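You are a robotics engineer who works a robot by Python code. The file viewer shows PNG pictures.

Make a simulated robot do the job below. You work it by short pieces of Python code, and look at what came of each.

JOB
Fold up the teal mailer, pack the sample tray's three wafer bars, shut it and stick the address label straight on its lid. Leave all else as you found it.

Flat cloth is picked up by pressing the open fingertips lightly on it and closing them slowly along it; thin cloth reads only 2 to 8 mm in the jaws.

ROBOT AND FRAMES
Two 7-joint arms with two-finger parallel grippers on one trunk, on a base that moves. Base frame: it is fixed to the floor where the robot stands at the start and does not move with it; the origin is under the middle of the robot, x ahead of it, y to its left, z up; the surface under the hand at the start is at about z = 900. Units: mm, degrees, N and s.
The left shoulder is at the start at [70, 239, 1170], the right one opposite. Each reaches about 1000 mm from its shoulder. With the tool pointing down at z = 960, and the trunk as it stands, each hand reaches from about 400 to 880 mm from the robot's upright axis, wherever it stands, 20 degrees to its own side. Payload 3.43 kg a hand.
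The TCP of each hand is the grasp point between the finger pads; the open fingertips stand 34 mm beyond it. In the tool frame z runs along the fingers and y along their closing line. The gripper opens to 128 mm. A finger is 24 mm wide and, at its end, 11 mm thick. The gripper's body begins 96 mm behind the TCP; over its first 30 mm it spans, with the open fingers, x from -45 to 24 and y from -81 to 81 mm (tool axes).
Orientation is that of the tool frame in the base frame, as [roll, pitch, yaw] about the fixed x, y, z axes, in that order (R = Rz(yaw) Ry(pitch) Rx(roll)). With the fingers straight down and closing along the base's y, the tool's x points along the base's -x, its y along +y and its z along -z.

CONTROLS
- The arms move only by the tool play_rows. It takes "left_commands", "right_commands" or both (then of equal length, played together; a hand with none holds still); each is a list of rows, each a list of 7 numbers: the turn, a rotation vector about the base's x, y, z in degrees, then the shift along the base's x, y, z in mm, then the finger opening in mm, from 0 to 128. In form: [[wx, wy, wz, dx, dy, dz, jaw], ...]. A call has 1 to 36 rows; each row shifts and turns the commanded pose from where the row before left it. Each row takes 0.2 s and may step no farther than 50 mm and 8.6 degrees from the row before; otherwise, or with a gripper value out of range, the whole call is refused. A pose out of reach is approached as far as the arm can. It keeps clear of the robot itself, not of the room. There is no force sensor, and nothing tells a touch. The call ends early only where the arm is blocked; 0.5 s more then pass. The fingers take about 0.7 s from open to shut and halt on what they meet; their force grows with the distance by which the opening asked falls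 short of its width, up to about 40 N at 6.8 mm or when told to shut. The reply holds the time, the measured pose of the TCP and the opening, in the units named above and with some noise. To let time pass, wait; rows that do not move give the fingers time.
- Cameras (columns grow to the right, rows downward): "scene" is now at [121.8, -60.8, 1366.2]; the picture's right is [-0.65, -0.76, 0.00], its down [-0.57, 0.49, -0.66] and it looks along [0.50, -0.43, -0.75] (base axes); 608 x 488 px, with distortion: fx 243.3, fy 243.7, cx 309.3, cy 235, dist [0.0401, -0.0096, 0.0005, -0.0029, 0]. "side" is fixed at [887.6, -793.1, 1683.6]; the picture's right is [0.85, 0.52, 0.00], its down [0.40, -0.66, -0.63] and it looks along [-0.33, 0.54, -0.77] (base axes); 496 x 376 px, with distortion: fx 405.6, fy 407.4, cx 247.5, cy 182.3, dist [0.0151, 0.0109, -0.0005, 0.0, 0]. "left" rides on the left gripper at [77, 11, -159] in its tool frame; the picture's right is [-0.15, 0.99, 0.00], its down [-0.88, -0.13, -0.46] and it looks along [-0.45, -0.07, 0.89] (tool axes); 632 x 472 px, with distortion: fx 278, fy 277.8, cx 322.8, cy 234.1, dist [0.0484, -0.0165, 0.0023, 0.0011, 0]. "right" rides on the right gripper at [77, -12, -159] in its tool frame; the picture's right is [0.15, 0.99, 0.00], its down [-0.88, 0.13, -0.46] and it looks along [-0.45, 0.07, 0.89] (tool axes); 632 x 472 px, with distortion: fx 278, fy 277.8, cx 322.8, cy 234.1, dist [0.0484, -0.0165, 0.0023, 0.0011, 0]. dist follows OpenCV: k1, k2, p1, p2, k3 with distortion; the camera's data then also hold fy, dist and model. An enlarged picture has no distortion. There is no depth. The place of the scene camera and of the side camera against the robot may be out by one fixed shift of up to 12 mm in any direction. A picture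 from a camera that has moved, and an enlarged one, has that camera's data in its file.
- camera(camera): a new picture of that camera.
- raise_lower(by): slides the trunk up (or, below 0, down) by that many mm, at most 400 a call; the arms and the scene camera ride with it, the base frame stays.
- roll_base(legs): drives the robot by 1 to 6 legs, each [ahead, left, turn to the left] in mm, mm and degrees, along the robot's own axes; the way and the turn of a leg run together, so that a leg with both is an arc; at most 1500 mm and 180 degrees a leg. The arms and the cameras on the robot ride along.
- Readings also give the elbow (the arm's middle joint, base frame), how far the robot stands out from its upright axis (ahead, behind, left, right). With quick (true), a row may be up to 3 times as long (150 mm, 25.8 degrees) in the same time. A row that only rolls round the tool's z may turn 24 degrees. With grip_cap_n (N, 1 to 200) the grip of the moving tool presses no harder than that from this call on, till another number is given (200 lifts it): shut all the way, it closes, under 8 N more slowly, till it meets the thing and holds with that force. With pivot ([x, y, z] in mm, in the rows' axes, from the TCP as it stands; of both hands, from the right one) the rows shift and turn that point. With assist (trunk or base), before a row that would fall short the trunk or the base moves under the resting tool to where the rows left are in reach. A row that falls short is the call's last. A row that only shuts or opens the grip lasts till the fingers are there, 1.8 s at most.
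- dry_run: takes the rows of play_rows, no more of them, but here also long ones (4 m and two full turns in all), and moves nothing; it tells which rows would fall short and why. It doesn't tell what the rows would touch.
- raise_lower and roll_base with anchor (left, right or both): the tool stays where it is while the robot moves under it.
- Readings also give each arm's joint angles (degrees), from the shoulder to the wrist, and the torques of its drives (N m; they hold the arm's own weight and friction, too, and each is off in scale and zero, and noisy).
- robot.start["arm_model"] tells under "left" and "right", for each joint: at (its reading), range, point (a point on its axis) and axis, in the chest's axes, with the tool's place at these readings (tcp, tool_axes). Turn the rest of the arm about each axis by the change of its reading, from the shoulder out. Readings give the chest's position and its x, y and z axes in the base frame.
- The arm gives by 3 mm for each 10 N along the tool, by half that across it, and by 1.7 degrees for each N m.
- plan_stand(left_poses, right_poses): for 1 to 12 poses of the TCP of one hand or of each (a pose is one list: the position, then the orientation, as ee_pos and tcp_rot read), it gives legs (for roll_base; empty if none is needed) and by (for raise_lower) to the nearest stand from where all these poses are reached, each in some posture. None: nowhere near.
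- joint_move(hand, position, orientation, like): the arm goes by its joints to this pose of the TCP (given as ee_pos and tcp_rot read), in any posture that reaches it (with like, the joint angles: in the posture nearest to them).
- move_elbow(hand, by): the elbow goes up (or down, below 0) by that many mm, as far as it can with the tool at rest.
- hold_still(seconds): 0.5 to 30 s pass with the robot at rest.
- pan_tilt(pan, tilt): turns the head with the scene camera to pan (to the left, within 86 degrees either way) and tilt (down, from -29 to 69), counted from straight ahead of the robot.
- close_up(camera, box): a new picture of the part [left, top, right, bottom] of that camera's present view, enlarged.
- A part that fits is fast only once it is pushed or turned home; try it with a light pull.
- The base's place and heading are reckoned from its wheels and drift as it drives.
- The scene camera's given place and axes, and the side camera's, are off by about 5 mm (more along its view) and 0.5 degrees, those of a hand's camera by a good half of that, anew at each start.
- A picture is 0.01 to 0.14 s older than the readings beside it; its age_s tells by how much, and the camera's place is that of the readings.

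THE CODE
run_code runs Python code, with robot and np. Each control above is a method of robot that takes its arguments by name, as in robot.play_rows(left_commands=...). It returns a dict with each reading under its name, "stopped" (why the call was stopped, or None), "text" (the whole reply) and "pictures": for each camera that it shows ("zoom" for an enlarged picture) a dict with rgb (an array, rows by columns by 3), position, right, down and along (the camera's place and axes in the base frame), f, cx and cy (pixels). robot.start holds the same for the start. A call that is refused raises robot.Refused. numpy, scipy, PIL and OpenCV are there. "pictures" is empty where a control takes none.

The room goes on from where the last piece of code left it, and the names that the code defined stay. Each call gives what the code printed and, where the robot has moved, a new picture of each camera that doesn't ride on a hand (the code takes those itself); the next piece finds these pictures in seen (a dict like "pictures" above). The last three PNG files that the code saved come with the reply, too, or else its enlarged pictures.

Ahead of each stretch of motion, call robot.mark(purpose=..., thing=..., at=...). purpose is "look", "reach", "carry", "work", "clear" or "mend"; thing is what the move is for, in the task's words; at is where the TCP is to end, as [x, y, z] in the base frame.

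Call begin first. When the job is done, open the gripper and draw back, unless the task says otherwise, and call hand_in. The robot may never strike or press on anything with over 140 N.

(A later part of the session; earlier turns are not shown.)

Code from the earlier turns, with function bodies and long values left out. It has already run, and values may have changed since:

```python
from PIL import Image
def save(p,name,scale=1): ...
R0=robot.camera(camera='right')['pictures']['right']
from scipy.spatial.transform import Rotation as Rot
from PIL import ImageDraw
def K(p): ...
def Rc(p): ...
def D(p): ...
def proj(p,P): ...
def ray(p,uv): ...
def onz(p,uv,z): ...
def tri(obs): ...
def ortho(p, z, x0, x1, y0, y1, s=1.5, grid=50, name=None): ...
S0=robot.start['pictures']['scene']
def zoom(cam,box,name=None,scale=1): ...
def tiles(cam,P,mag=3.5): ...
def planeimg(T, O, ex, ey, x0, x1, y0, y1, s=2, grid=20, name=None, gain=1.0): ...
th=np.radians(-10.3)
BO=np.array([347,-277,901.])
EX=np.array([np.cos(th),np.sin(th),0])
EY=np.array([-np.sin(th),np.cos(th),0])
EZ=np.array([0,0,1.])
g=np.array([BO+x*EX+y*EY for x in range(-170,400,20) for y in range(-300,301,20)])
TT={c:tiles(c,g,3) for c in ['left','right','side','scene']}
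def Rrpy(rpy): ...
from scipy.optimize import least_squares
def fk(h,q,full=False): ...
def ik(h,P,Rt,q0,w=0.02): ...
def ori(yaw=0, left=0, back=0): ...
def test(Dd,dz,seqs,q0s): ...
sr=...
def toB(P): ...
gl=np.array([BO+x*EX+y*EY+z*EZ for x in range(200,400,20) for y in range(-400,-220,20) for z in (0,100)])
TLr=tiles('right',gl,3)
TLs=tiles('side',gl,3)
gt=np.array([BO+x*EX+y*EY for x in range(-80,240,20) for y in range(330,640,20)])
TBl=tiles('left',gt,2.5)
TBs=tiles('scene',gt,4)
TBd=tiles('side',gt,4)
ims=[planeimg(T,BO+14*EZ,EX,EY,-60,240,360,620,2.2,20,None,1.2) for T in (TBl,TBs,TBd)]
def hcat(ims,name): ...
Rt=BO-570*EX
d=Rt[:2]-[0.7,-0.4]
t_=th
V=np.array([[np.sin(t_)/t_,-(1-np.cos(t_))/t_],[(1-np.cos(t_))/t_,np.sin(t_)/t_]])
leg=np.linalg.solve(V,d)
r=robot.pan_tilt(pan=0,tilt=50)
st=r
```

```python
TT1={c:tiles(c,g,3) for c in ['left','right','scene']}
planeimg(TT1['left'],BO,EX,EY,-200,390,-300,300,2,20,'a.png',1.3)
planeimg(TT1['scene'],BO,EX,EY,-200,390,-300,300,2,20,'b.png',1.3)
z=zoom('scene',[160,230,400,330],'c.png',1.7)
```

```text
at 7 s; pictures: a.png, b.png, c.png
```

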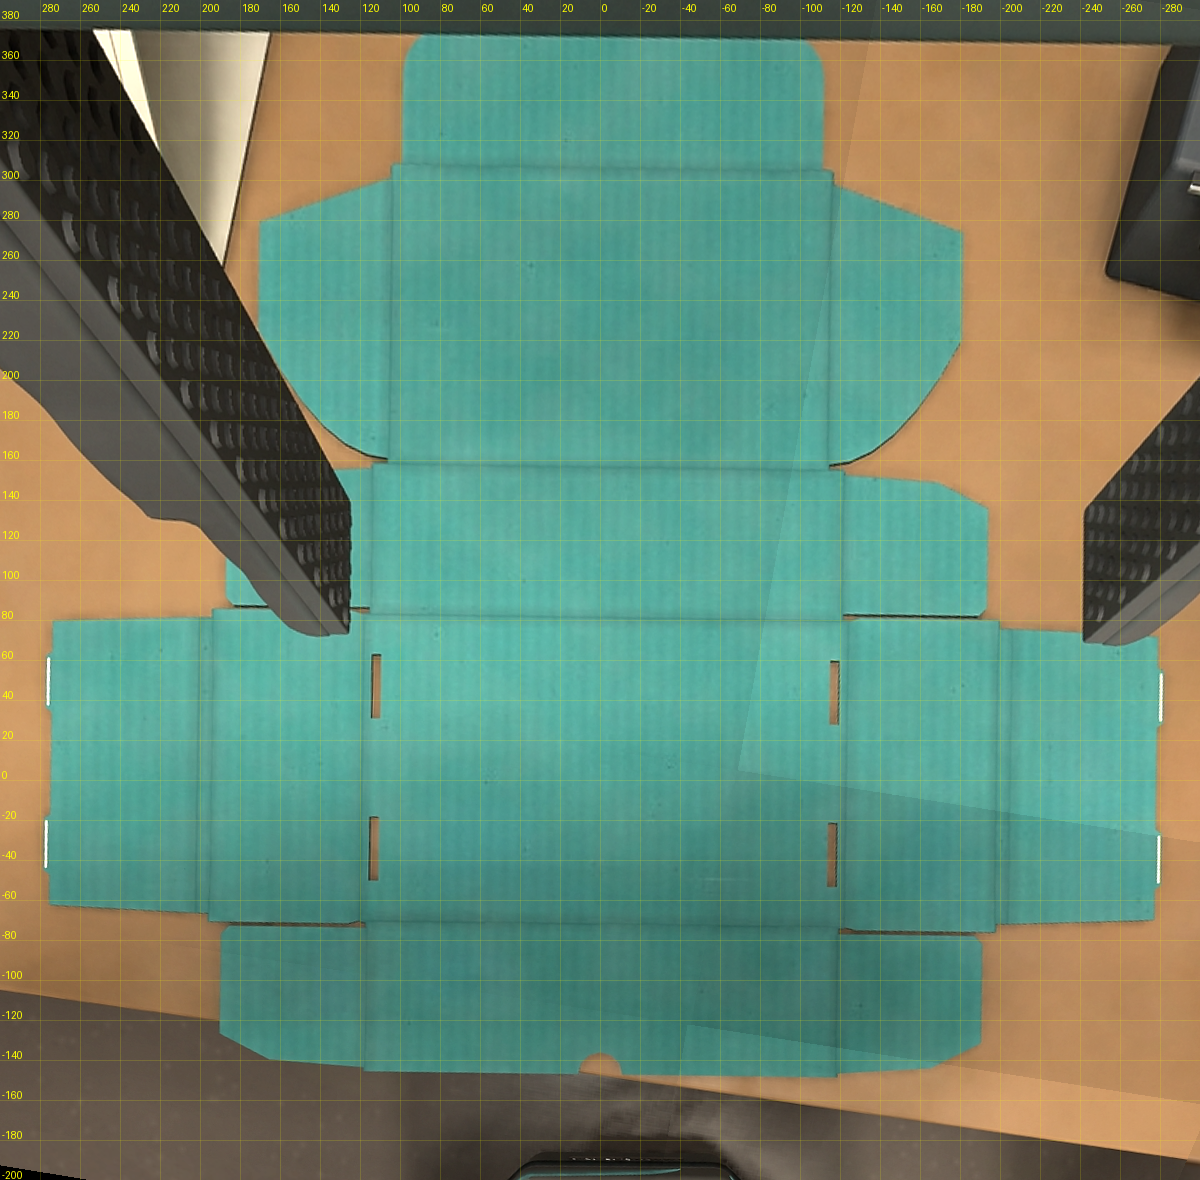

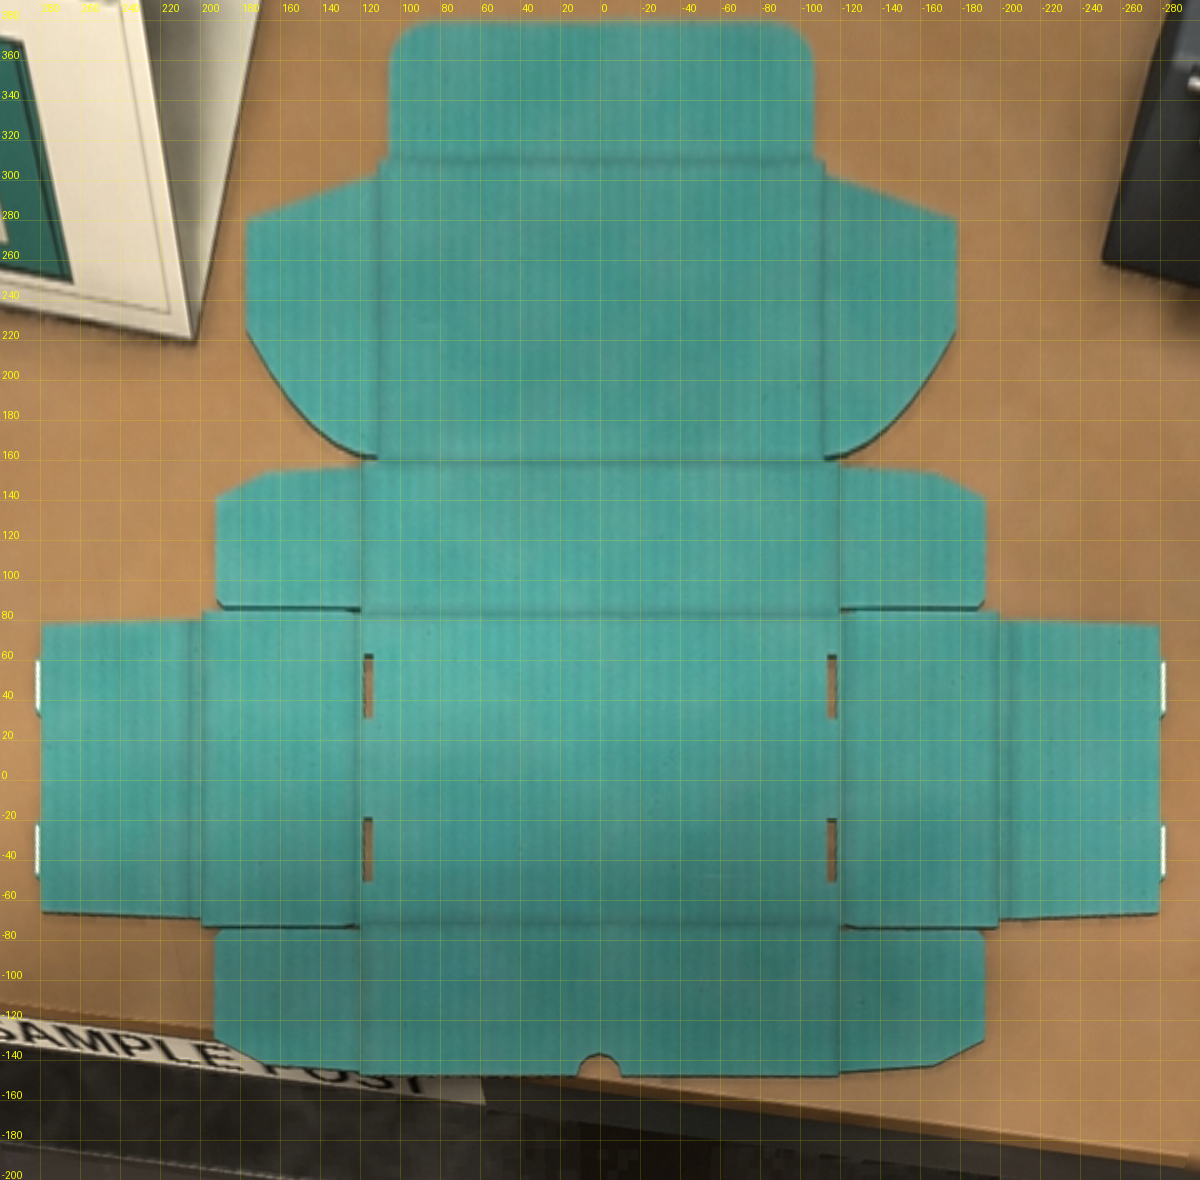

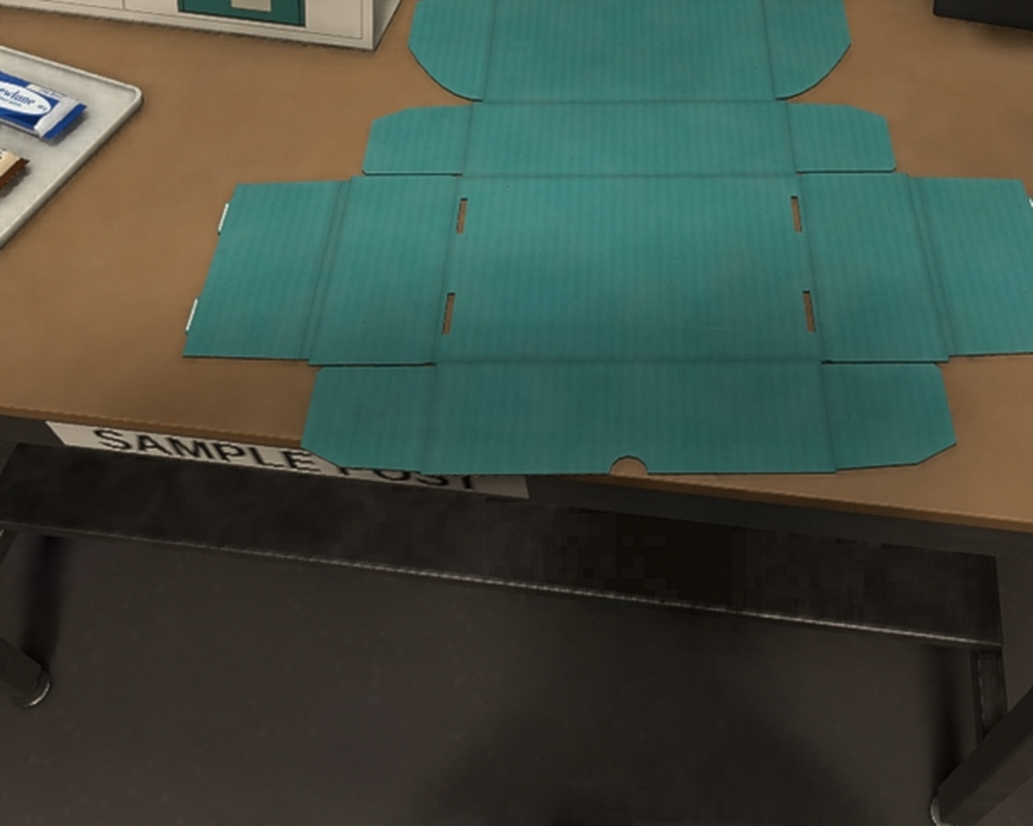

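```python
from scipy.interpolate import PchipInterpolator
from scipy.spatial.transform import RotationSpline, Slerp
WO=np.array([BO[0],BO[1],900.]); WR=np.stack([EX,EY,EZ],1)   # work frame -> base
def W2B(p): return WO+np.asarray(p,float)@WR.T
def B2W(p): return (np.asarray(p,float)-WO)@WR
def meas(h,s=None):
    s=s or st
    return B2W(s[h+'_ee_pos']), WR.T@Rrpy(s[h+'_tcp_rot'])
CMD={h:[*meas(h),128.] for h in ('left','right')}   # tcp (work), R (work), jaw
def tip(p,R,jaw,off=(0,0,34)):
    return [np.array(p,float)-R@np.array(off,float),R,float(jaw)]
def sample(start,wps,n=None,v=40,w=7.0,ease=True):
    P=[start]+list(wps)
    seg=[max(np.linalg.norm(b[0]-a[0])/v,np.degrees(Rot.from_matrix(b[1]@a[1].T).magnitude())/w,abs(b[2]-a[2])/45,1e-3) for a,b in zip(P,P[1:])]
    s=np.r_[0,np.cumsum(seg)]
    if n is None: n=int(np.ceil(s[-1]*(1.15 if ease else 1)+(1 if ease else 0)))
    u=np.arange(1,n+1)/n
    if ease and n>=3:
        vv=np.ones(n);vv[0]=.55;vv[-1]=.45;u=np.cumsum(vv)/vv.sum()
    t=np.clip(u*s[-1],0,s[-1])
    pos=PchipInterpolator(s,np.array([p[0] for p in P]))(t)
    Rs=Slerp(s,Rot.from_matrix(np.array([p[1] for p in P])))(t).as_matrix()
    j=np.interp(t,s,[p[2] for p in P])
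    return [[pos[i],Rs[i],float(j[i])] for i in range(n)]
def rows(start,path):
    out=[];a=start
    for b in path:
        w=Rot.from_matrix(WR@b[1]@a[1].T@WR.T).as_rotvec(degrees=True);d=WR@(b[0]-a[0])
        out.append([float(x) for x in [*w,*d,np.clip(b[2],0,128)]]);a=b
    return out
def show(s=None):
    for h in ('left','right'):
        p,R=meas(h,s);c=CMD[h]
        print(h,'tip',(p+34*R[:,2]).round(1),'meas-cmd',(p-c[0]).round(1),'rot',Rot.from_matrix(R@c[1].T).as_rotvec(degrees=True).round(1),'gap',(s or st)[h+'_finger_gap'],'q',np.round((s or st)[h+'_joint angles']).astype(int),'tq',np.round((s or st)[h+'_joint torques'],1))
def pad(L,Rr):
    n=max(len(L or []),len(Rr or []))
    f=lambda p:None if not p else list(p)+[p[-1]]*(n-len(p))
    return f(L),f(Rr),n
def play(L=None,R=None,quiet=False,**kw):
    global st
    L,R,n=pad(L,R)
    for i in range(0,n,36):
        a={}
        if L: a['left_commands']=rows(CMD['left'],L[i:i+36])
        if R: a['right_commands']=rows(CMD['right'],R[i:i+36])
        st=robot.play_rows(**a,**kw)
        if L: CMD['left']=list(L[i:i+36][-1])
        if R: CMD['right']=list(R[i:i+36][-1])
        extra=[l for l in st['text'].split('\n') if l.split(':')[0] not in robot.start]
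        if extra: print('EXTRA',extra)
        if st['stopped']:
            print('STOPPED',st['stopped']);show();return False
    if not quiet: print('t',st['clock']);show()
    return True
def dry(L=None,R=None):
    L,R,n=pad(L,R);a={}
    k=max(1,int(np.ceil(n/36)))
    sub=lambda p:p[k-1::k] if (n%k==0) else p[k-1::k][:35]+[p[-1]]
    if L: a['left_commands']=rows(CMD['left'],sub(L))
    if R: a['right_commands']=rows(CMD['right'],sub(R))
    t=robot.dry_run(**a)['text'];print('\n'.join(l for l in t.split('\n') if l.split(':')[0] not in robot.start))
def mark(purpose,thing,pose): robot.mark(purpose=purpose,thing=thing,at=[round(float(v),1) for v in W2B(pose[0])])
show()
Rpin=ori(90,50,0)
# lowest edge of the fingertips in this pose: tool x=-12, z=34
print((Rpin@[-12,0,34]),(Rpin@[12,0,34]))
Lh=tip([4,98,25],Rpin,12,(-12,0,34))
pathL=sample(CMD['left'],[tip([-10,85,140],ori(65,36,0),45),Lh])
print(len(pathL));dry(L=pathL)
```

```text
left tip [-45.5 -33.6 357.2] meas-cmd [0. 0. 0.] rot [0. 0. 0.] gap 128.0 q [104   9 -68  92 -74 113 -91] tq [25.8  2.3  7.2 -2.2  0.1 -0.   0. ]
right tip [-119.4 -530.9  353.4] meas-cmd [0. 0. 0.] rot [0. 0. 0.] gap 128.2 q [ -5 121  16 102 122 -93  18] tq [ 9.4 20.6  8.8 -5.1  0.  -0.3  0. ]
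[ 2.66453526e-15 -1.83320597e+01 -3.10473120e+01] [-2.66453526e-15 -3.37589624e+01 -1.26622454e+01]
18
every row is in reach
at 7 s; pictures: scene, side
```

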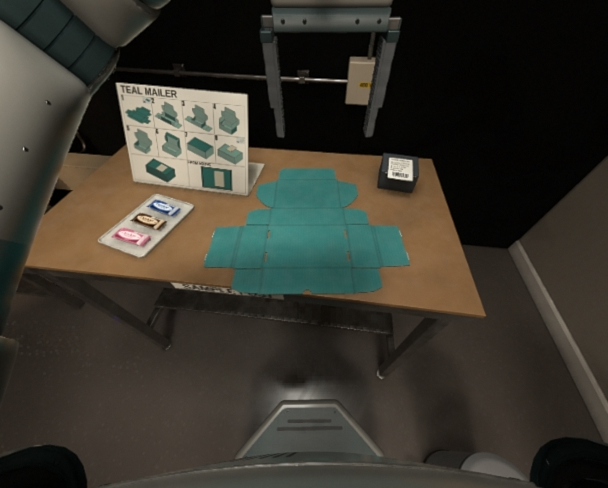

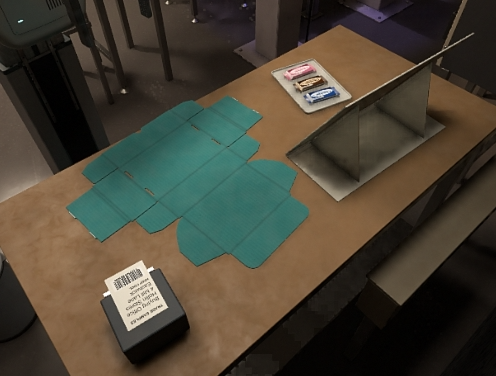

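```python
mark('reach','teal mailer (hold its floor down)',Lh)
play(L=pathL)
Rhook=ori(0,-15,25)
Rpre=tip([-150,10,110],ori(0,-12,15),0)
def rpy(Rw): return [float(x) for x in Rot.from_matrix(WR@Rw).as_euler('xyz',degrees=True)]
mark('reach','front wall of the teal mailer',Rpre)
try:
    st=robot.joint_move(hand='right',position=[float(x) for x in W2B(Rpre[0])],orientation=rpy(Rpre[1]),like=[70,25,-80,132,60,-104,100])
    CMD['right']=[Rpre[0],Rpre[1],128.]
    print(st['stopped'],st['clock']);show()
except robot.Refused as e: print('refused',e)
```

```text
EXTRA ["left joints allow a turn about the tool's z of: [120.0, -290.0]"]
t 11.8
left tip [ 2.5 92.3 35.6] meas-cmd [-1.5  2.1  1.4] rot [-0.2 -0.1 -0. ] gap 11.9 q [ 65  51 -80 105 -69  48 -53] tq [22.2  6.4  7.9  2.4  0.5 -0.7  0.1]
right tip [-119.4 -530.4  353.7] meas-cmd [0.  0.5 0.3] rot [0. 0. 0.] gap 128.2 q [ -5 121  16 101 122 -93  18] tq [ 9.3 20.7  8.9 -4.4  0.1 -0.3  0.1]
None 17.8
left tip [ 2.  94.7 36.9] meas-cmd [-2.1  4.6  2.6] rot [-0.3 -0.1  0.1] gap 11.9 q [ 65  52 -80 105 -69  48 -53] tq [21.6  6.5  8.3  2.3  0.6 -0.6  0.1]
right tip [-151.2   10.7  109.6] meas-cmd [-1.2  0.7 -0.4] rot [0.  0.1 0. ] gap 128.2 q [ 82  19 -83 140  70 -95 117] tq [20.7  0.7  8.8  0.1 -0.2 -0.3  0.1]
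at 18 s; pictures: scene, side
```

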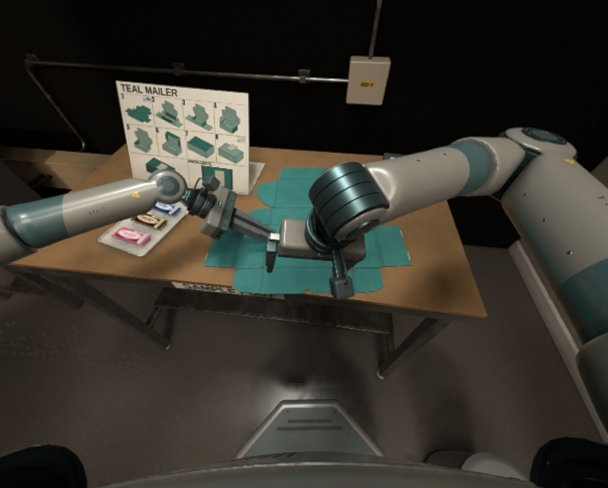

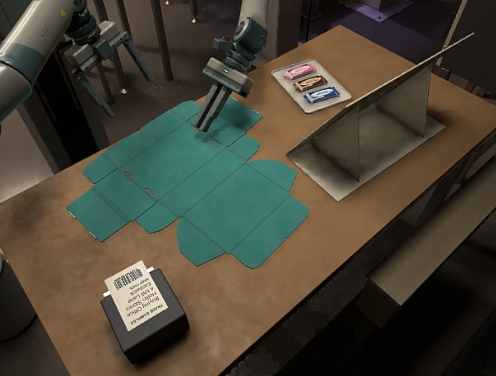

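```python
print(st['text'])
TT2={c:tiles(c,g,2) for c in ['left','right']}
ST2=st
planeimg(TT2['left'],BO,EX,EY,-200,390,-300,300,2,20,'a.png',1.3)
planeimg(TT2['right'],BO,EX,EY,-200,390,-300,300,2,20,'b.png',1.3)
hcat([Image.fromarray(TT2[c][0]['rgb']) for c in TT2],'c.png')
```

```text
clock: 17.8
left_ee_pos: [370.5, -158.4, 958.6]
left_tcp_rot: [-179.9, -50.3, -100.3]
left_finger_gap: 11.9
left_joint angles: [65.4, 51.5, -80.1, 105.2, -69.2, 47.5, -53.2]
left_joint torques: [21.6, 6.49, 8.34, 2.3, 0.59, -0.61, 0.07]
left_elbow: [221.4, 305.9, 1153.2]
right_ee_pos: [190.3, -244.8, 1041.7]
right_tcp_rot: [167.7, 14.8, 168.1]
right_finger_gap: 128.2
right_joint angles: [82.1, 18.9, -82.6, 139.6, 69.6, -95.4, 117.3]
right_joint torques: [20.72, 0.72, 8.76, 0.08, -0.18, -0.27, 0.09]
right_elbow: [200.3, -607.1, 1217.1]
trunk travel left (down, up): [-750.0, 190.0]
robot x, y, heading: [-212.3, -178.7, -10.5]
stands out: [633.0, 299.0, 634.0, 423.0]
chest position: [-206.4, -176.3, 1269.5]
chest axes: [[0.9827, -0.1852, -0.004], [0.1852, 0.9827, -0.001], [0.0041, 0.0003, 1.0]]
head pan, tilt: [0.0, 50.1]
at 18 s; pictures: a.png, b.png, c.png
```

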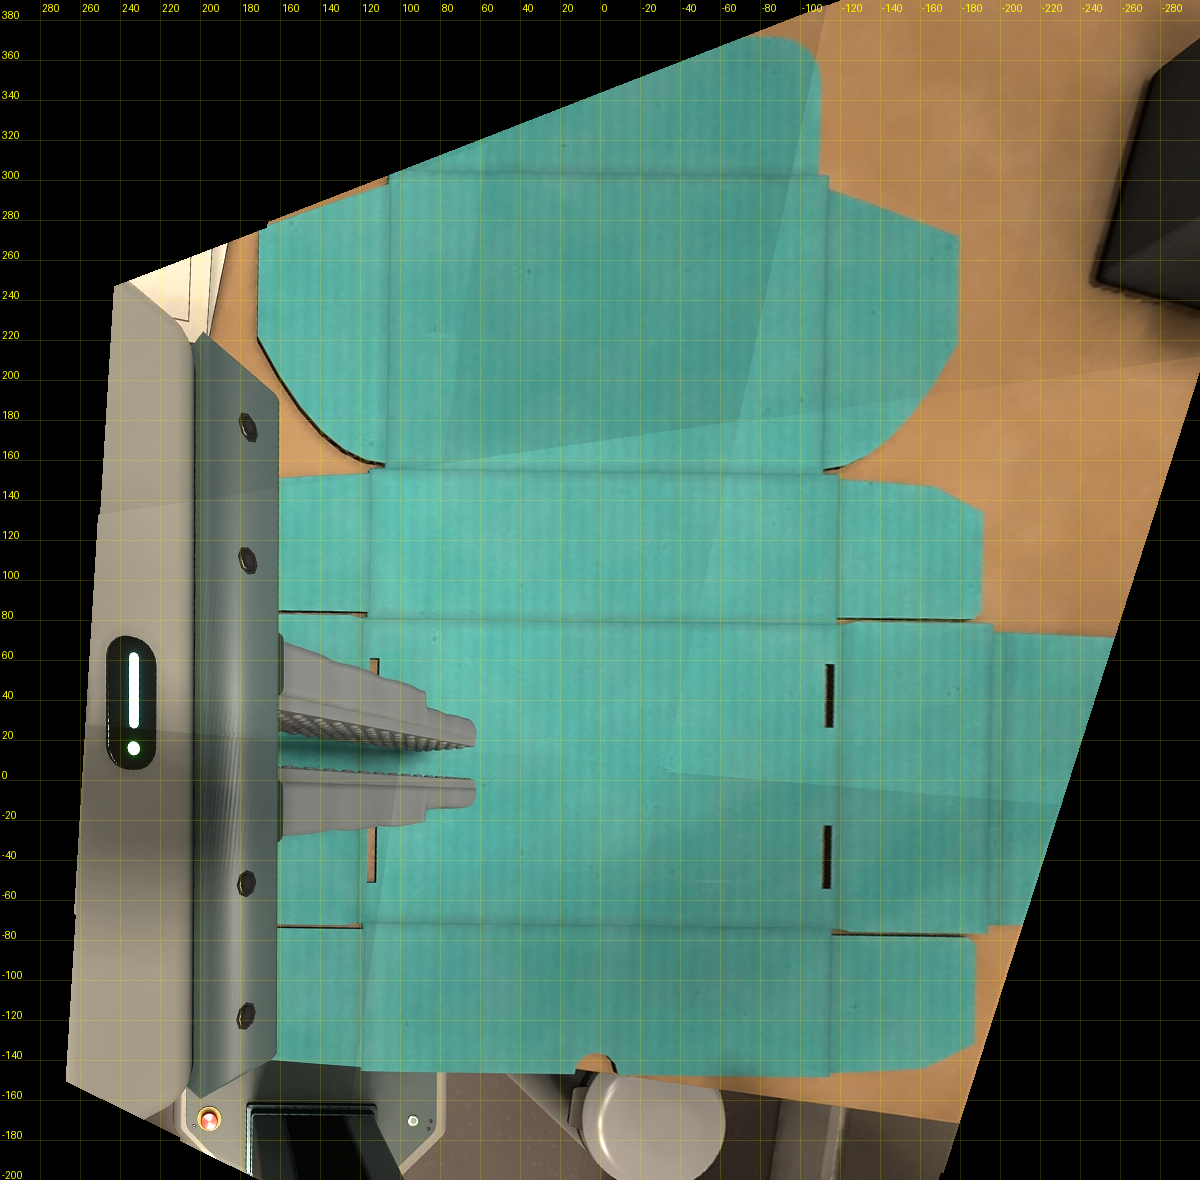

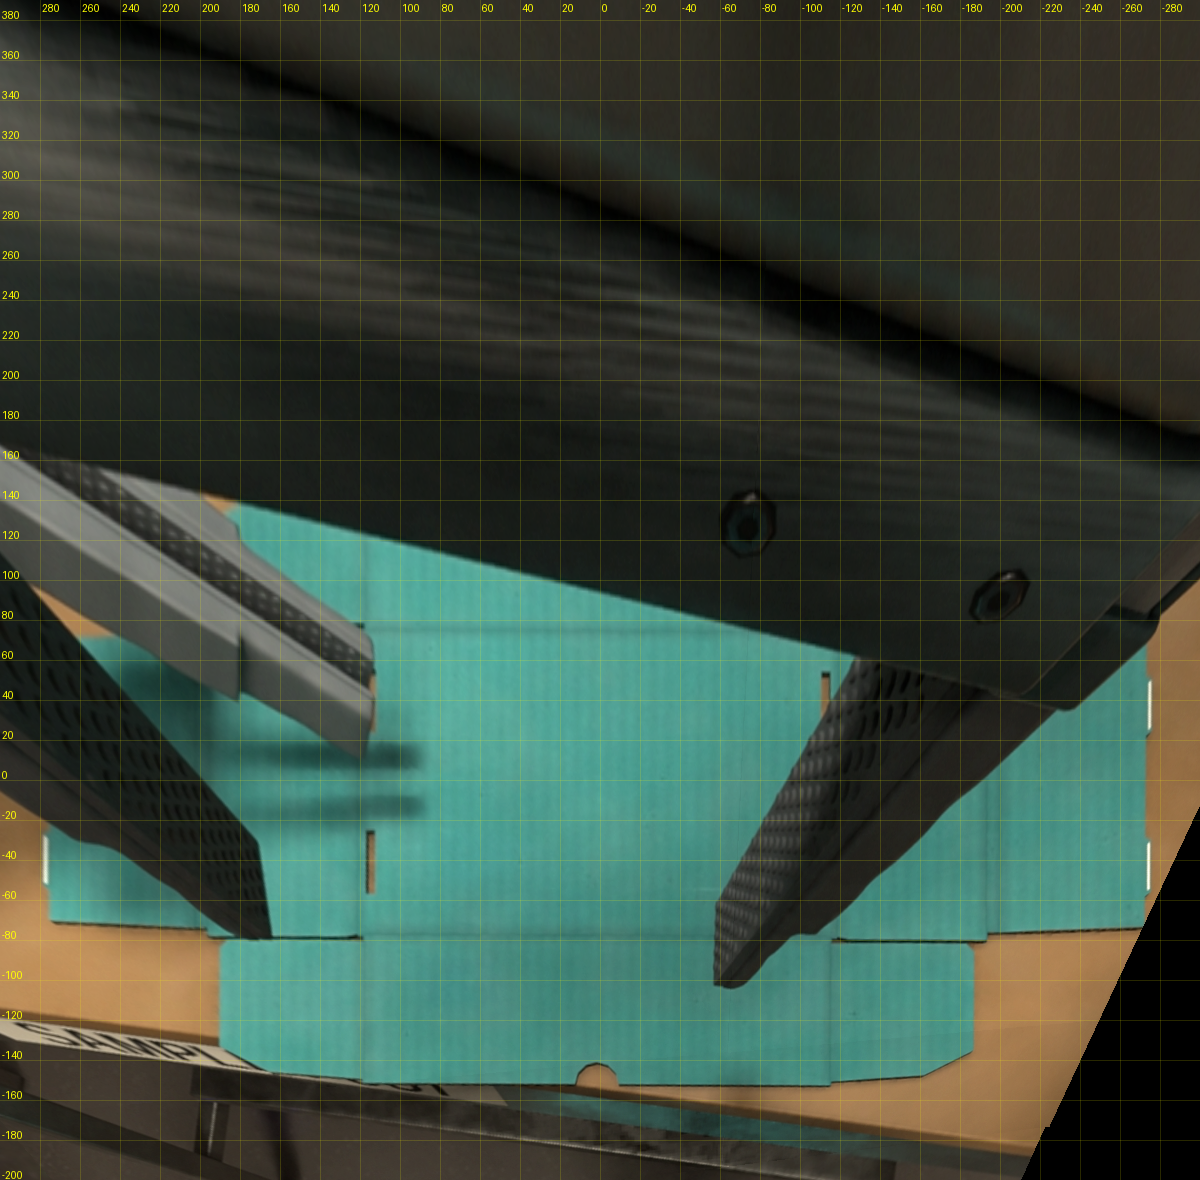

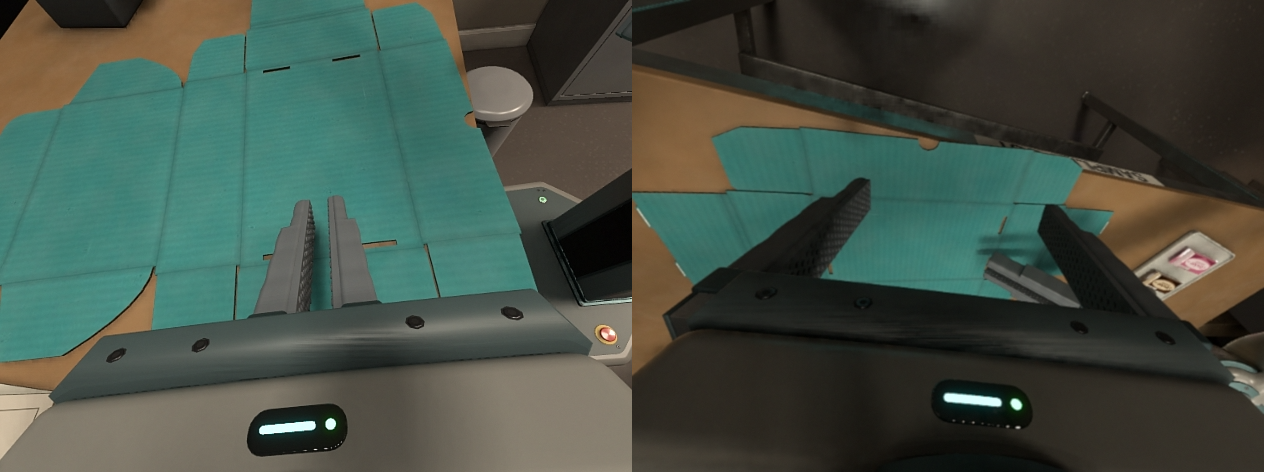

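```python
from scipy.ndimage import map_coordinates
# half outline segments (Y>0), with inside on the left of direction chosen by explicit normal
SEG=[((-151.2,15),(-151.2,114),(-1,0)),((-149.5,121),(-146.4,162),(-1,0)),((-130,189.7),(-86,189.7),(0,1)),
((-74,200),(-71.2,272),(-1,0)),((-20,275),(20,275),(0,1)),((71.2,272),(74,200),(1,0)),
((86,189.7),(130,189.7),(0,1)),((146.4,162),(149,130),(1,0)),((220,175.5),(267,175.5),(0,1)),((271.5,172),(292,114.5),(1,0)),
((305,105.7),(345,105.7),(0,1)),((369.4,2),(369.4,82),(1,0)),((28,112),(53,112),(0,1)),((-53,112),(-28,112),(0,1))]
def tealness(a):
    a=a.astype(float); return (a[...,1]-a[...,0])
def edgeobs(T,b0=(2,0)):
    s=3;im=np.array(planeimg(T,BO,EX,EY,-170,390,-300,300,s,0));te=tealness(im);valid=im.sum(2)>0
    out=[]
    for k,(a,b,nh) in enumerate(SEG):
        for sg in (1,-1):
            A=np.array(a)*[1,sg];B=np.array(b)*[1,sg];d=(B-A)/np.linalg.norm(B-A);n=np.array([-d[1],d[0]])
            if n@(np.array(nh)*[1,sg])<0:n=-n
            for u in np.linspace(0,1,max(3,int(np.linalg.norm(B-A)/10))):
                P=A+u*(B-A);ts=np.arange(-10,10,.1);Q=P+np.array(b0)+ts[:,None]*n
                rc=[(390-Q[:,0])*s,(300-Q[:,1])*s]
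                if map_coordinates(valid*1.,rc,order=1).min()<1: continue
                v=map_coordinates(te,rc,order=1);ti=np.median(v[:15])
                if ti<25: continue
                below=np.where(v<0.3*ti)[0]
                if not len(below) or below[0]<20: continue
                i=below[0];lo=v[i:i+15].min();thr=(ti+lo)/2
                j=np.where(v[:i+15]<thr)[0][0]
                q=Q[j];Pw=BO+q[0]*EX+q[1]*EY
                dc=Rc(T[0])@(Pw-T[0]['position']);out.append((k,u,P,n,dc/np.linalg.norm(dc)))
    return out
VIEWS=[(c,0,TT[c]) for c in TT]+[(c,1,TT1[c]) for c in ('left','scene')]+[(c,1,TT2[c]) for c in TT2]
OBS=[edgeobs(T) for c,e,T in VIEWS];print([len(o) for o in OBS])
CAMS=['left','right','scene','side']
def corr(p,e):
    R=Rc(p);return np.array(p['position'])+R.T@e[:3], Rot.from_rotvec(np.radians(e[3:])).as_matrix()@R
def unpack(x):
    nv=len(VIEWS);return x[:24].reshape(4,6),x[24:28],x[28:31],x[31:31+2*len(SEG)].reshape(-1,2),x[31+2*len(SEG):].reshape(nv,6)
def resid(x,detail=False):
    ce,bp,dr,so,ve=unpack(x);res=[]
    for i,((c,e,T),o) in enumerate(zip(VIEWS,OBS)):
        pos,R=corr(T[0],ce[CAMS.index(c)]+ve[i]);dc=np.array([q[4] for q in o])@R
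        dW=dc@WR;pW=B2W(pos);t=(bp[3]-pW[2])/dW[:,2];Q=(pW+dW*t[:,None])[:,:2]
        b=bp[:3]+(dr if e==0 else 0);a=np.radians(b[2]);Q=(Q-b[:2])@np.array([[np.cos(a),-np.sin(a)],[np.sin(a),np.cos(a)]])
        P=np.array([q[2] for q in o]);n=np.array([q[3] for q in o]);k=np.array([q[0] for q in o]);u=np.array([q[1] for q in o])
        res.append(((Q-P)*n).sum(1)-so[k,0]*(1-u)-so[k,1]*u)
    if detail: return res
    rr=np.concatenate(res)/0.5;rr=np.sign(rr)*np.sqrt(np.log1p(rr**2))
    sig=np.array([[2,2,2,.3,.3,.3]]*2+[[6,6,6,.5,.5,.5]]*2)
    return np.r_[rr,(ce/sig).ravel(),dr/[3,3,.3],so.ravel()/1.0,(ve/[.3,.3,.3,.06,.06,.06]).ravel()]
x0=np.zeros(31+2*len(SEG)+6*len(VIEWS));x0[24]=2;x0[27]=1.5
def resid_l(x):
    ce,bp,dr,so,ve=unpack(x);sig=np.array([[2,2,2,.3,.3,.3]]*2+[[6,6,6,.5,.5,.5]]*2)
    rr=np.concatenate(resid(x,True))/2;rr=np.sign(rr)*np.sqrt(np.log1p(rr**2))*2
    return np.r_[rr,(ce/sig).ravel(),dr/[3,3,.3],so.ravel()/1.0,(ve/[.3,.3,.3,.06,.06,.06]).ravel()]
s1=least_squares(resid_l,x0,max_nfev=30);s1=least_squares(resid,s1.x,max_nfev=30)
ce,bp,dr,so,ve=unpack(s1.x);np.set_printoptions(suppress=True,precision=2,linewidth=200)
print(ce,bp,dr,so.T,ve,sep='\n');print([np.median(np.abs(r_)).round(2) for r_ in resid(s1.x,True)])
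cov=np.linalg.inv(s1.jac.T@s1.jac);print(np.sqrt(np.diag(cov))[:31])
```

```text
[34, 50, 81, 42, 81, 82, 45, 40]
[[-0.13 -2.47 -1.36  0.15 -0.03  0.32]
 [-2.92  4.1  -0.82 -0.12  0.13 -0.13]
 [ 2.58  3.24  6.58 -0.08 -0.05 -0.37]
 [-1.96  1.5   1.64  0.15 -0.2  -0.01]]
[ 2.9  -2.55 -0.47  1.16]
[3.15 1.5  0.13]
[[-0.09 -0.    0.43 -0.59  0.98  0.    0.46 -0.    0.2  -0.   -0.43 -0.49  0.08  0.16]
 [-0.08  0.    0.45 -0.12  1.05  0.    0.43  0.    0.3   0.   -0.4  -0.38  0.18  0.17]]
[[ 0.01  0.03 -0.06 -0.02 -0.01  0.03]
 [ 0.03 -0.01 -0.06 -0.03 -0.01 -0.01]
 [-0.    0.    0.    0.   -0.   -0.  ]
 [ 0.04  0.1   0.1  -0.01 -0.01 -0.02]
 [-0.05 -0.14  0.13  0.06  0.    0.  ]
 [-0.04 -0.09 -0.08  0.01  0.01  0.02]
 [ 0.03  0.06 -0.1  -0.03  0.   -0.02]
 [-0.09  0.1   0.04  0.03  0.01  0.  ]]
[np.float64(0.09), np.float64(0.06), np.float64(0.15), np.float64(0.11), np.float64(0.15), np.float64(0.23), np.float64(0.07), np.float64(0.12)]
[0.7  0.62 1.23 0.07 0.06 0.08 0.91 0.82 1.05 0.09 0.07 0.08 0.95 0.75 1.21 0.07 0.08 0.08 1.64 1.88 1.21 0.09 0.1  0.1  0.82 0.7  0.08 1.17 0.64 0.51 0.06]
at 18 s; pictures: none, as the robot has not moved
```

```python
CE={c:ce[i].copy() for i,c in enumerate(CAMS)}
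WO_old=WO.copy();WR_old=WR.copy()
def Rz(a): return Rot.from_euler('z',a,degrees=True).as_matrix()
def Rx(a): return Rot.from_euler('x',a,degrees=True).as_matrix()
def Ry(a): return Rot.from_euler('y',a,degrees=True).as_matrix()
WO=WO_old+WR_old@[bp[0],bp[1],0];WR=WR_old@Rz(bp[2])
WOs=WO_old+WR_old@[bp[0]+dr[0],bp[1]+dr[1],0];WRs=WR_old@Rz(bp[2]+dr[2])
def fix(cam,p,pre=False):
    # picture with corrected pose, expressed in the WORK frame
    pos,R=corr(p,CE[cam]);q=dict(p)
    O,M=(WOs,WRs) if (cam=='side' or pre) else (WO,WR)
    q['position']=(pos-O)@M;R=R@M;q['right'],q['down'],q['along']=R;return q
def cam(c): return fix(c,robot.camera(camera=c)['pictures'][c])
def look(c,P=None,margin=0.12):
    p=cam(c)
    if P is None: return p
    H,W=p['rgb'].shape[:2];uv=proj(p,P);uv=uv[uv[:,0]>-5e3]
    lo=np.clip(uv.min(0),0,[W,H]);hi=np.clip(uv.max(0),0,[W,H]);m=(hi-lo).max()*margin
    lo=np.clip(lo-m,0,[W,H]);hi=np.clip(hi+m,0,[W,H])
    return fix(c,zoom(c,[*lo,*hi]))
def cube(x0,x1,y0,y1,z0,z1): return np.array([[x,y,z] for x in (x0,x1) for y in (y0,y1) for z in (z0,z1)],float)
def sync(*hs):
    for h in hs: CMD[h]=[*meas(h),CMD[h][2]]
ZB=1.2   # top of the board
BOX=dict(x=0,y=0,yaw=0,F=0,B=0,lid=0,tuck=0,eFL=0,eFR=0,eBL=0,eBR=0,wL=0,wR=0,oL=0,sL=0,iL=0,oR=0,sR=0,iR=0)
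def hinge(T,p,ax,a):
    R=Rot.from_rotvec(np.radians(a)*np.array(ax,float)).as_matrix();M=np.eye(4);M[:3,:3]=R;M[:3,3]=np.array(p)-R@np.array(p,float);return T@M
def frames(b):
    T=np.eye(4);T[:3,:3]=Rz(b['yaw'])@Rx(b.get('roll',0))@Ry(b.get('pitch',0));T[:3,3]=[b['x'],b['y'],ZB+b.get('z',0)]
    f={'base':T};f['F']=hinge(T,[-76.4,0,0],[0,1,0],b['F']);f['B']=hinge(T,[76.4,0,0],[0,-1,0],b['B'])
    f['lid']=hinge(f['B'],[151.4,0,0],[0,-1,0],b['lid']);f['tuck']=hinge(f['lid'],[299.7,0,0],[0,-1,0],b['tuck'])
    for s,n in ((1,'L'),(-1,'R')):
        f['eF'+n]=hinge(f['F'],[0,117*s,0],[s,0,0],b['eF'+n]);f['eB'+n]=hinge(f['B'],[0,117*s,0],[s,0,0],b['eB'+n])
        f['w'+n]=hinge(f['lid'],[0,109.5*s,0],[s,0,0],b['w'+n])
        f['o'+n]=hinge(T,[0,120*s,0],[s,0,0],b['o'+n]);f['s'+n]=hinge(f['o'+n],[0,195.8*s,0],[s,0,0],b['s'+n]);f['i'+n]=hinge(f['s'+n],[0,202.3*s,0],[s,0,0],b['i'+n])
    return f
ear=[(79.8,117),(79.8,186.5),(83.5,190.1),(133.4,190.1),(146.3,165),(149.7,117)]
POLY={'base':[(-76.4,-120),(-76.4,120),(76.4,120),(76.4,-120)],'F':[(-76.4,-117),(-76.4,117),(-151.2,117),(-151.2,-117)],'B':[(76.4,-117),(76.4,117),(151.4,117),(151.4,-117)],
'lid':[(151.4,-109.5),(151.4,109.5),(299.7,109.5),(299.7,-109.5)],'tuck':[(299.7,-105.3),(299.7,105.3),(350,105.3),(363,99.5),(369,86),(369,-86),(363,-99.5),(350,-105.3)]}
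for s,n in ((1,'L'),(-1,'R')):
    POLY['eB'+n]=[(x,y*s) for x,y in ear];POLY['eF'+n]=[(-x,y*s) for x,y in ear]
    POLY['w'+n]=[(x,y*s) for x,y in [(153.5,109.5),(155.5,121),(161,131.5),(170,142),(183,153.5),(199,165),(216,175.7),(270.4,175.7),(293.6,109.5)]]
    POLY['o'+n]=[(x,y*s) for x,y in [(-78.2,120),(-78.2,195.8),(78.2,195.8),(78.2,120)]]
    POLY['s'+n]=[(x,y*s) for x,y in [(-74,195.8),(-74,202.3),(74,202.3),(74,195.8)]]
    POLY['i'+n]=[(x,y*s) for x,y in [(-74,202.3),(-71,276),(-54,276),(-53,278.5),(-27,278.5),(-26,276),(26,276),(27,278.5),(53,278.5),(54,276),(71,276),(74,202.3)]]
def pt(b,panel,x,y,z=0,f=None): return ((f or frames(b))[panel]@[x,y,z,1])[:3]
def overlay(p,b=None,scale=1.7,name=None,gain=1.25,pts=None,only=None):
    im=Image.fromarray(np.clip(p['rgb']*gain,0,255).astype(np.uint8));im=im.resize((int(im.width*scale),int(im.height*scale)),Image.LANCZOS);d=ImageDraw.Draw(im,'RGBA')
    if b:
        f=frames(b)
        for k,pl in POLY.items():
            if only and k not in only: continue
            P=np.array([pt(b,k,x,y,0,f) for x,y in pl+pl[:1]]);P=np.concatenate([np.linspace(a,c,6) for a,c in zip(P,P[1:])])
            uv=proj(p,P)
            for a,c in zip(uv,uv[1:]):
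                if a[0]>-5e3 and c[0]>-5e3: d.line([tuple((a+.5)*scale-.5),tuple((c+.5)*scale-.5)],fill=(255,60,60,170))
    if pts is not None:
        for u in (proj(p,pts)+.5)*scale-.5: d.ellipse([u[0]-3,u[1]-3,u[0]+3,u[1]+3],outline=(255,255,0,255))
    if name: im.save(name)
    return im
sync('left','right')
PIN=tip([0,100,ZB-3],Rpin,12,(-12,0,34))
pathL=sample(CMD['left'],[tip([0,100,8],Rpin,12,(-12,0,34)),PIN],n=6)
FE=(-12,0,34)  # front bottom edge of the shut fingers
HOOK=tip([-153,88,-11],Rhook,0,FE)
pathR=sample(CMD['right'],[tip([-172,72,35],Rhook,0,FE),tip([-165,86,-6],Rhook,0,FE),HOOK],v=28)
print(len(pathR),Rhook@FE);dry(pathL,pathR)
mark('reach','front wall of the teal mailer',HOOK)
play(pathL,pathR)
overlay(look('right',cube(-170,0,0,160,-10,10)),BOX,name='a.png')
overlay(look('left',cube(-170,80,-100,160,-10,10)),BOX,name='b.png')
```

```text
8 [ 25.09   7.85 -24.68]
every row is in reach
EXTRA ["left joints allow a turn about the tool's z of: [120.0, -290.0]", "right joints allow a turn about the tool's z of: [80.0, -170.0]"]
t 19.8
left tip [ 0.3 89.8 11.7] meas-cmd [ 0.1 -2.3  4.2] rot [-0.3 -0.3  0.2] gap 11.9 q [ 63  50 -80 103 -70  47 -56] tq [15.8  7.2  2.4  0.4 -1.   0.9  0. ]
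right tip [-163.8   89.3  -13.9] meas-cmd [0.1 0.8 2.2] rot [-0.2  0.2  0. ] gap 0.0 q [  71    7 -102  134   37  -96  125] tq [18.6 -1.5  8.8  2.9 -0.6 -0.2  0. ]
at 20 s; pictures: scene, side, a.png, b.png
```

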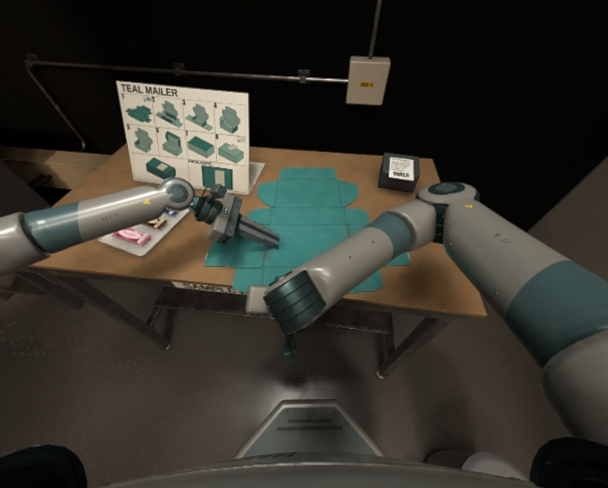

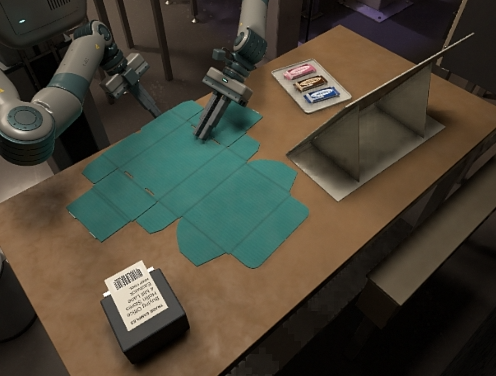

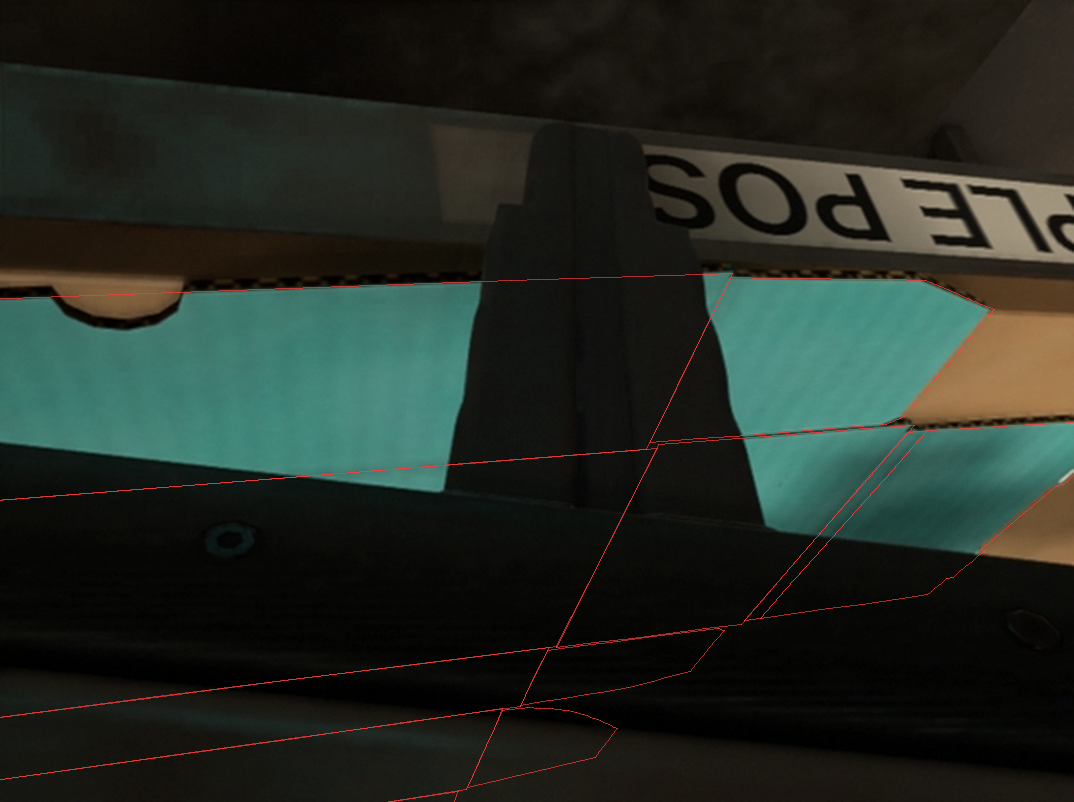

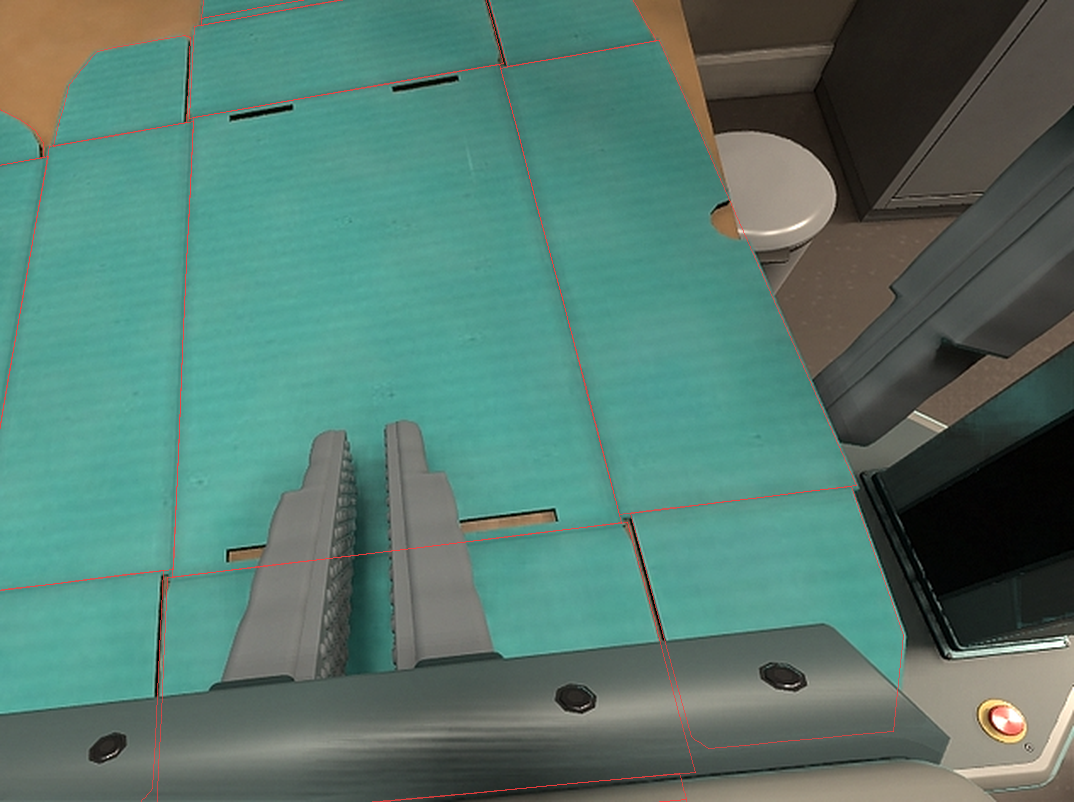

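```python
ZB=2.2;TH=2.0
def frontFE(phi,Y=88):
    a=np.radians(phi);c,s_=np.cos(a),np.sin(a)
    if phi<65:
        s=np.interp(phi,[0,30,65],[10,12,21]);E=np.array([-76.4-75*c-TH*s_,Y,ZB+75*s_-TH*c]);return E+s*np.array([np.sin(np.radians(25)),0,-np.cos(np.radians(25))])
    return np.array([-76.4-54*c-TH*s_,Y,ZB+54*s_-TH*c])
sync('right')
wp=[tip(frontFE(p),Rhook,0,FE) for p in (0,10,20,30,42,54,65,80,96,112)]
p1=sample(CMD['right'],wp,v=14)
mark('work','front wall of the teal mailer',wp[-1])
play(R=p1)
a=overlay(cam('left'),dict(BOX,F=112),scale=1.3)
p2=sample(CMD['right'],[tip(frontFE(p),Rhook,0,FE) for p in (95,80,66)],v=18)
play(R=p2)
b=overlay(cam('left'),dict(BOX,F=90),scale=1.3)
hcat([a,b],'a.png')
overlay(look('side',cube(-160,80,-200,200,0,80)),dict(BOX,F=90),2.1,'b.png')
```

```text
EXTRA ["right joints allow a turn about the tool's z of: [90.0, -240.0]"]
t 22.5
left tip [ 0.1 89.9 11.7] meas-cmd [-0.1 -2.3  4.2] rot [-0.3 -0.3  0.1] gap 11.9 q [ 63  50 -80 103 -70  46 -56] tq [15.8  7.   2.5  0.4 -0.9  0.8  0.1]
right tip [-71.5  87.6  46.4] meas-cmd [-2.5 -1.3 -1.6] rot [0.4 0.1 0.3] gap 0.0 q [ 78  13 -94 126  48 -87 113] tq [22.3  1.4 10.3 -1.5 -1.5 -0.6  0. ]
EXTRA ["right joints allow a turn about the tool's z of: [80.0, -220.0]"]
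t 23.7
left tip [ 0.2 89.9 11.7] meas-cmd [ 0.  -2.3  4.2] rot [-0.3 -0.3  0.1] gap 11.9 q [ 63  50 -80 103 -70  46 -56] tq [16.1  7.1  2.4  0.3 -1.   0.8  0.1]
right tip [-110.5   87.7   44.4] meas-cmd [ 0.4 -1.2 -1.4] rot [ 0.2 -0.2  0.1] gap 0.0 q [ 77  11 -95 131  46 -92 119] tq [20.1 -1.3  8.8  1.8 -0.6 -0.4  0.1]
at 24 s; pictures: scene, side, a.png, b.png
```

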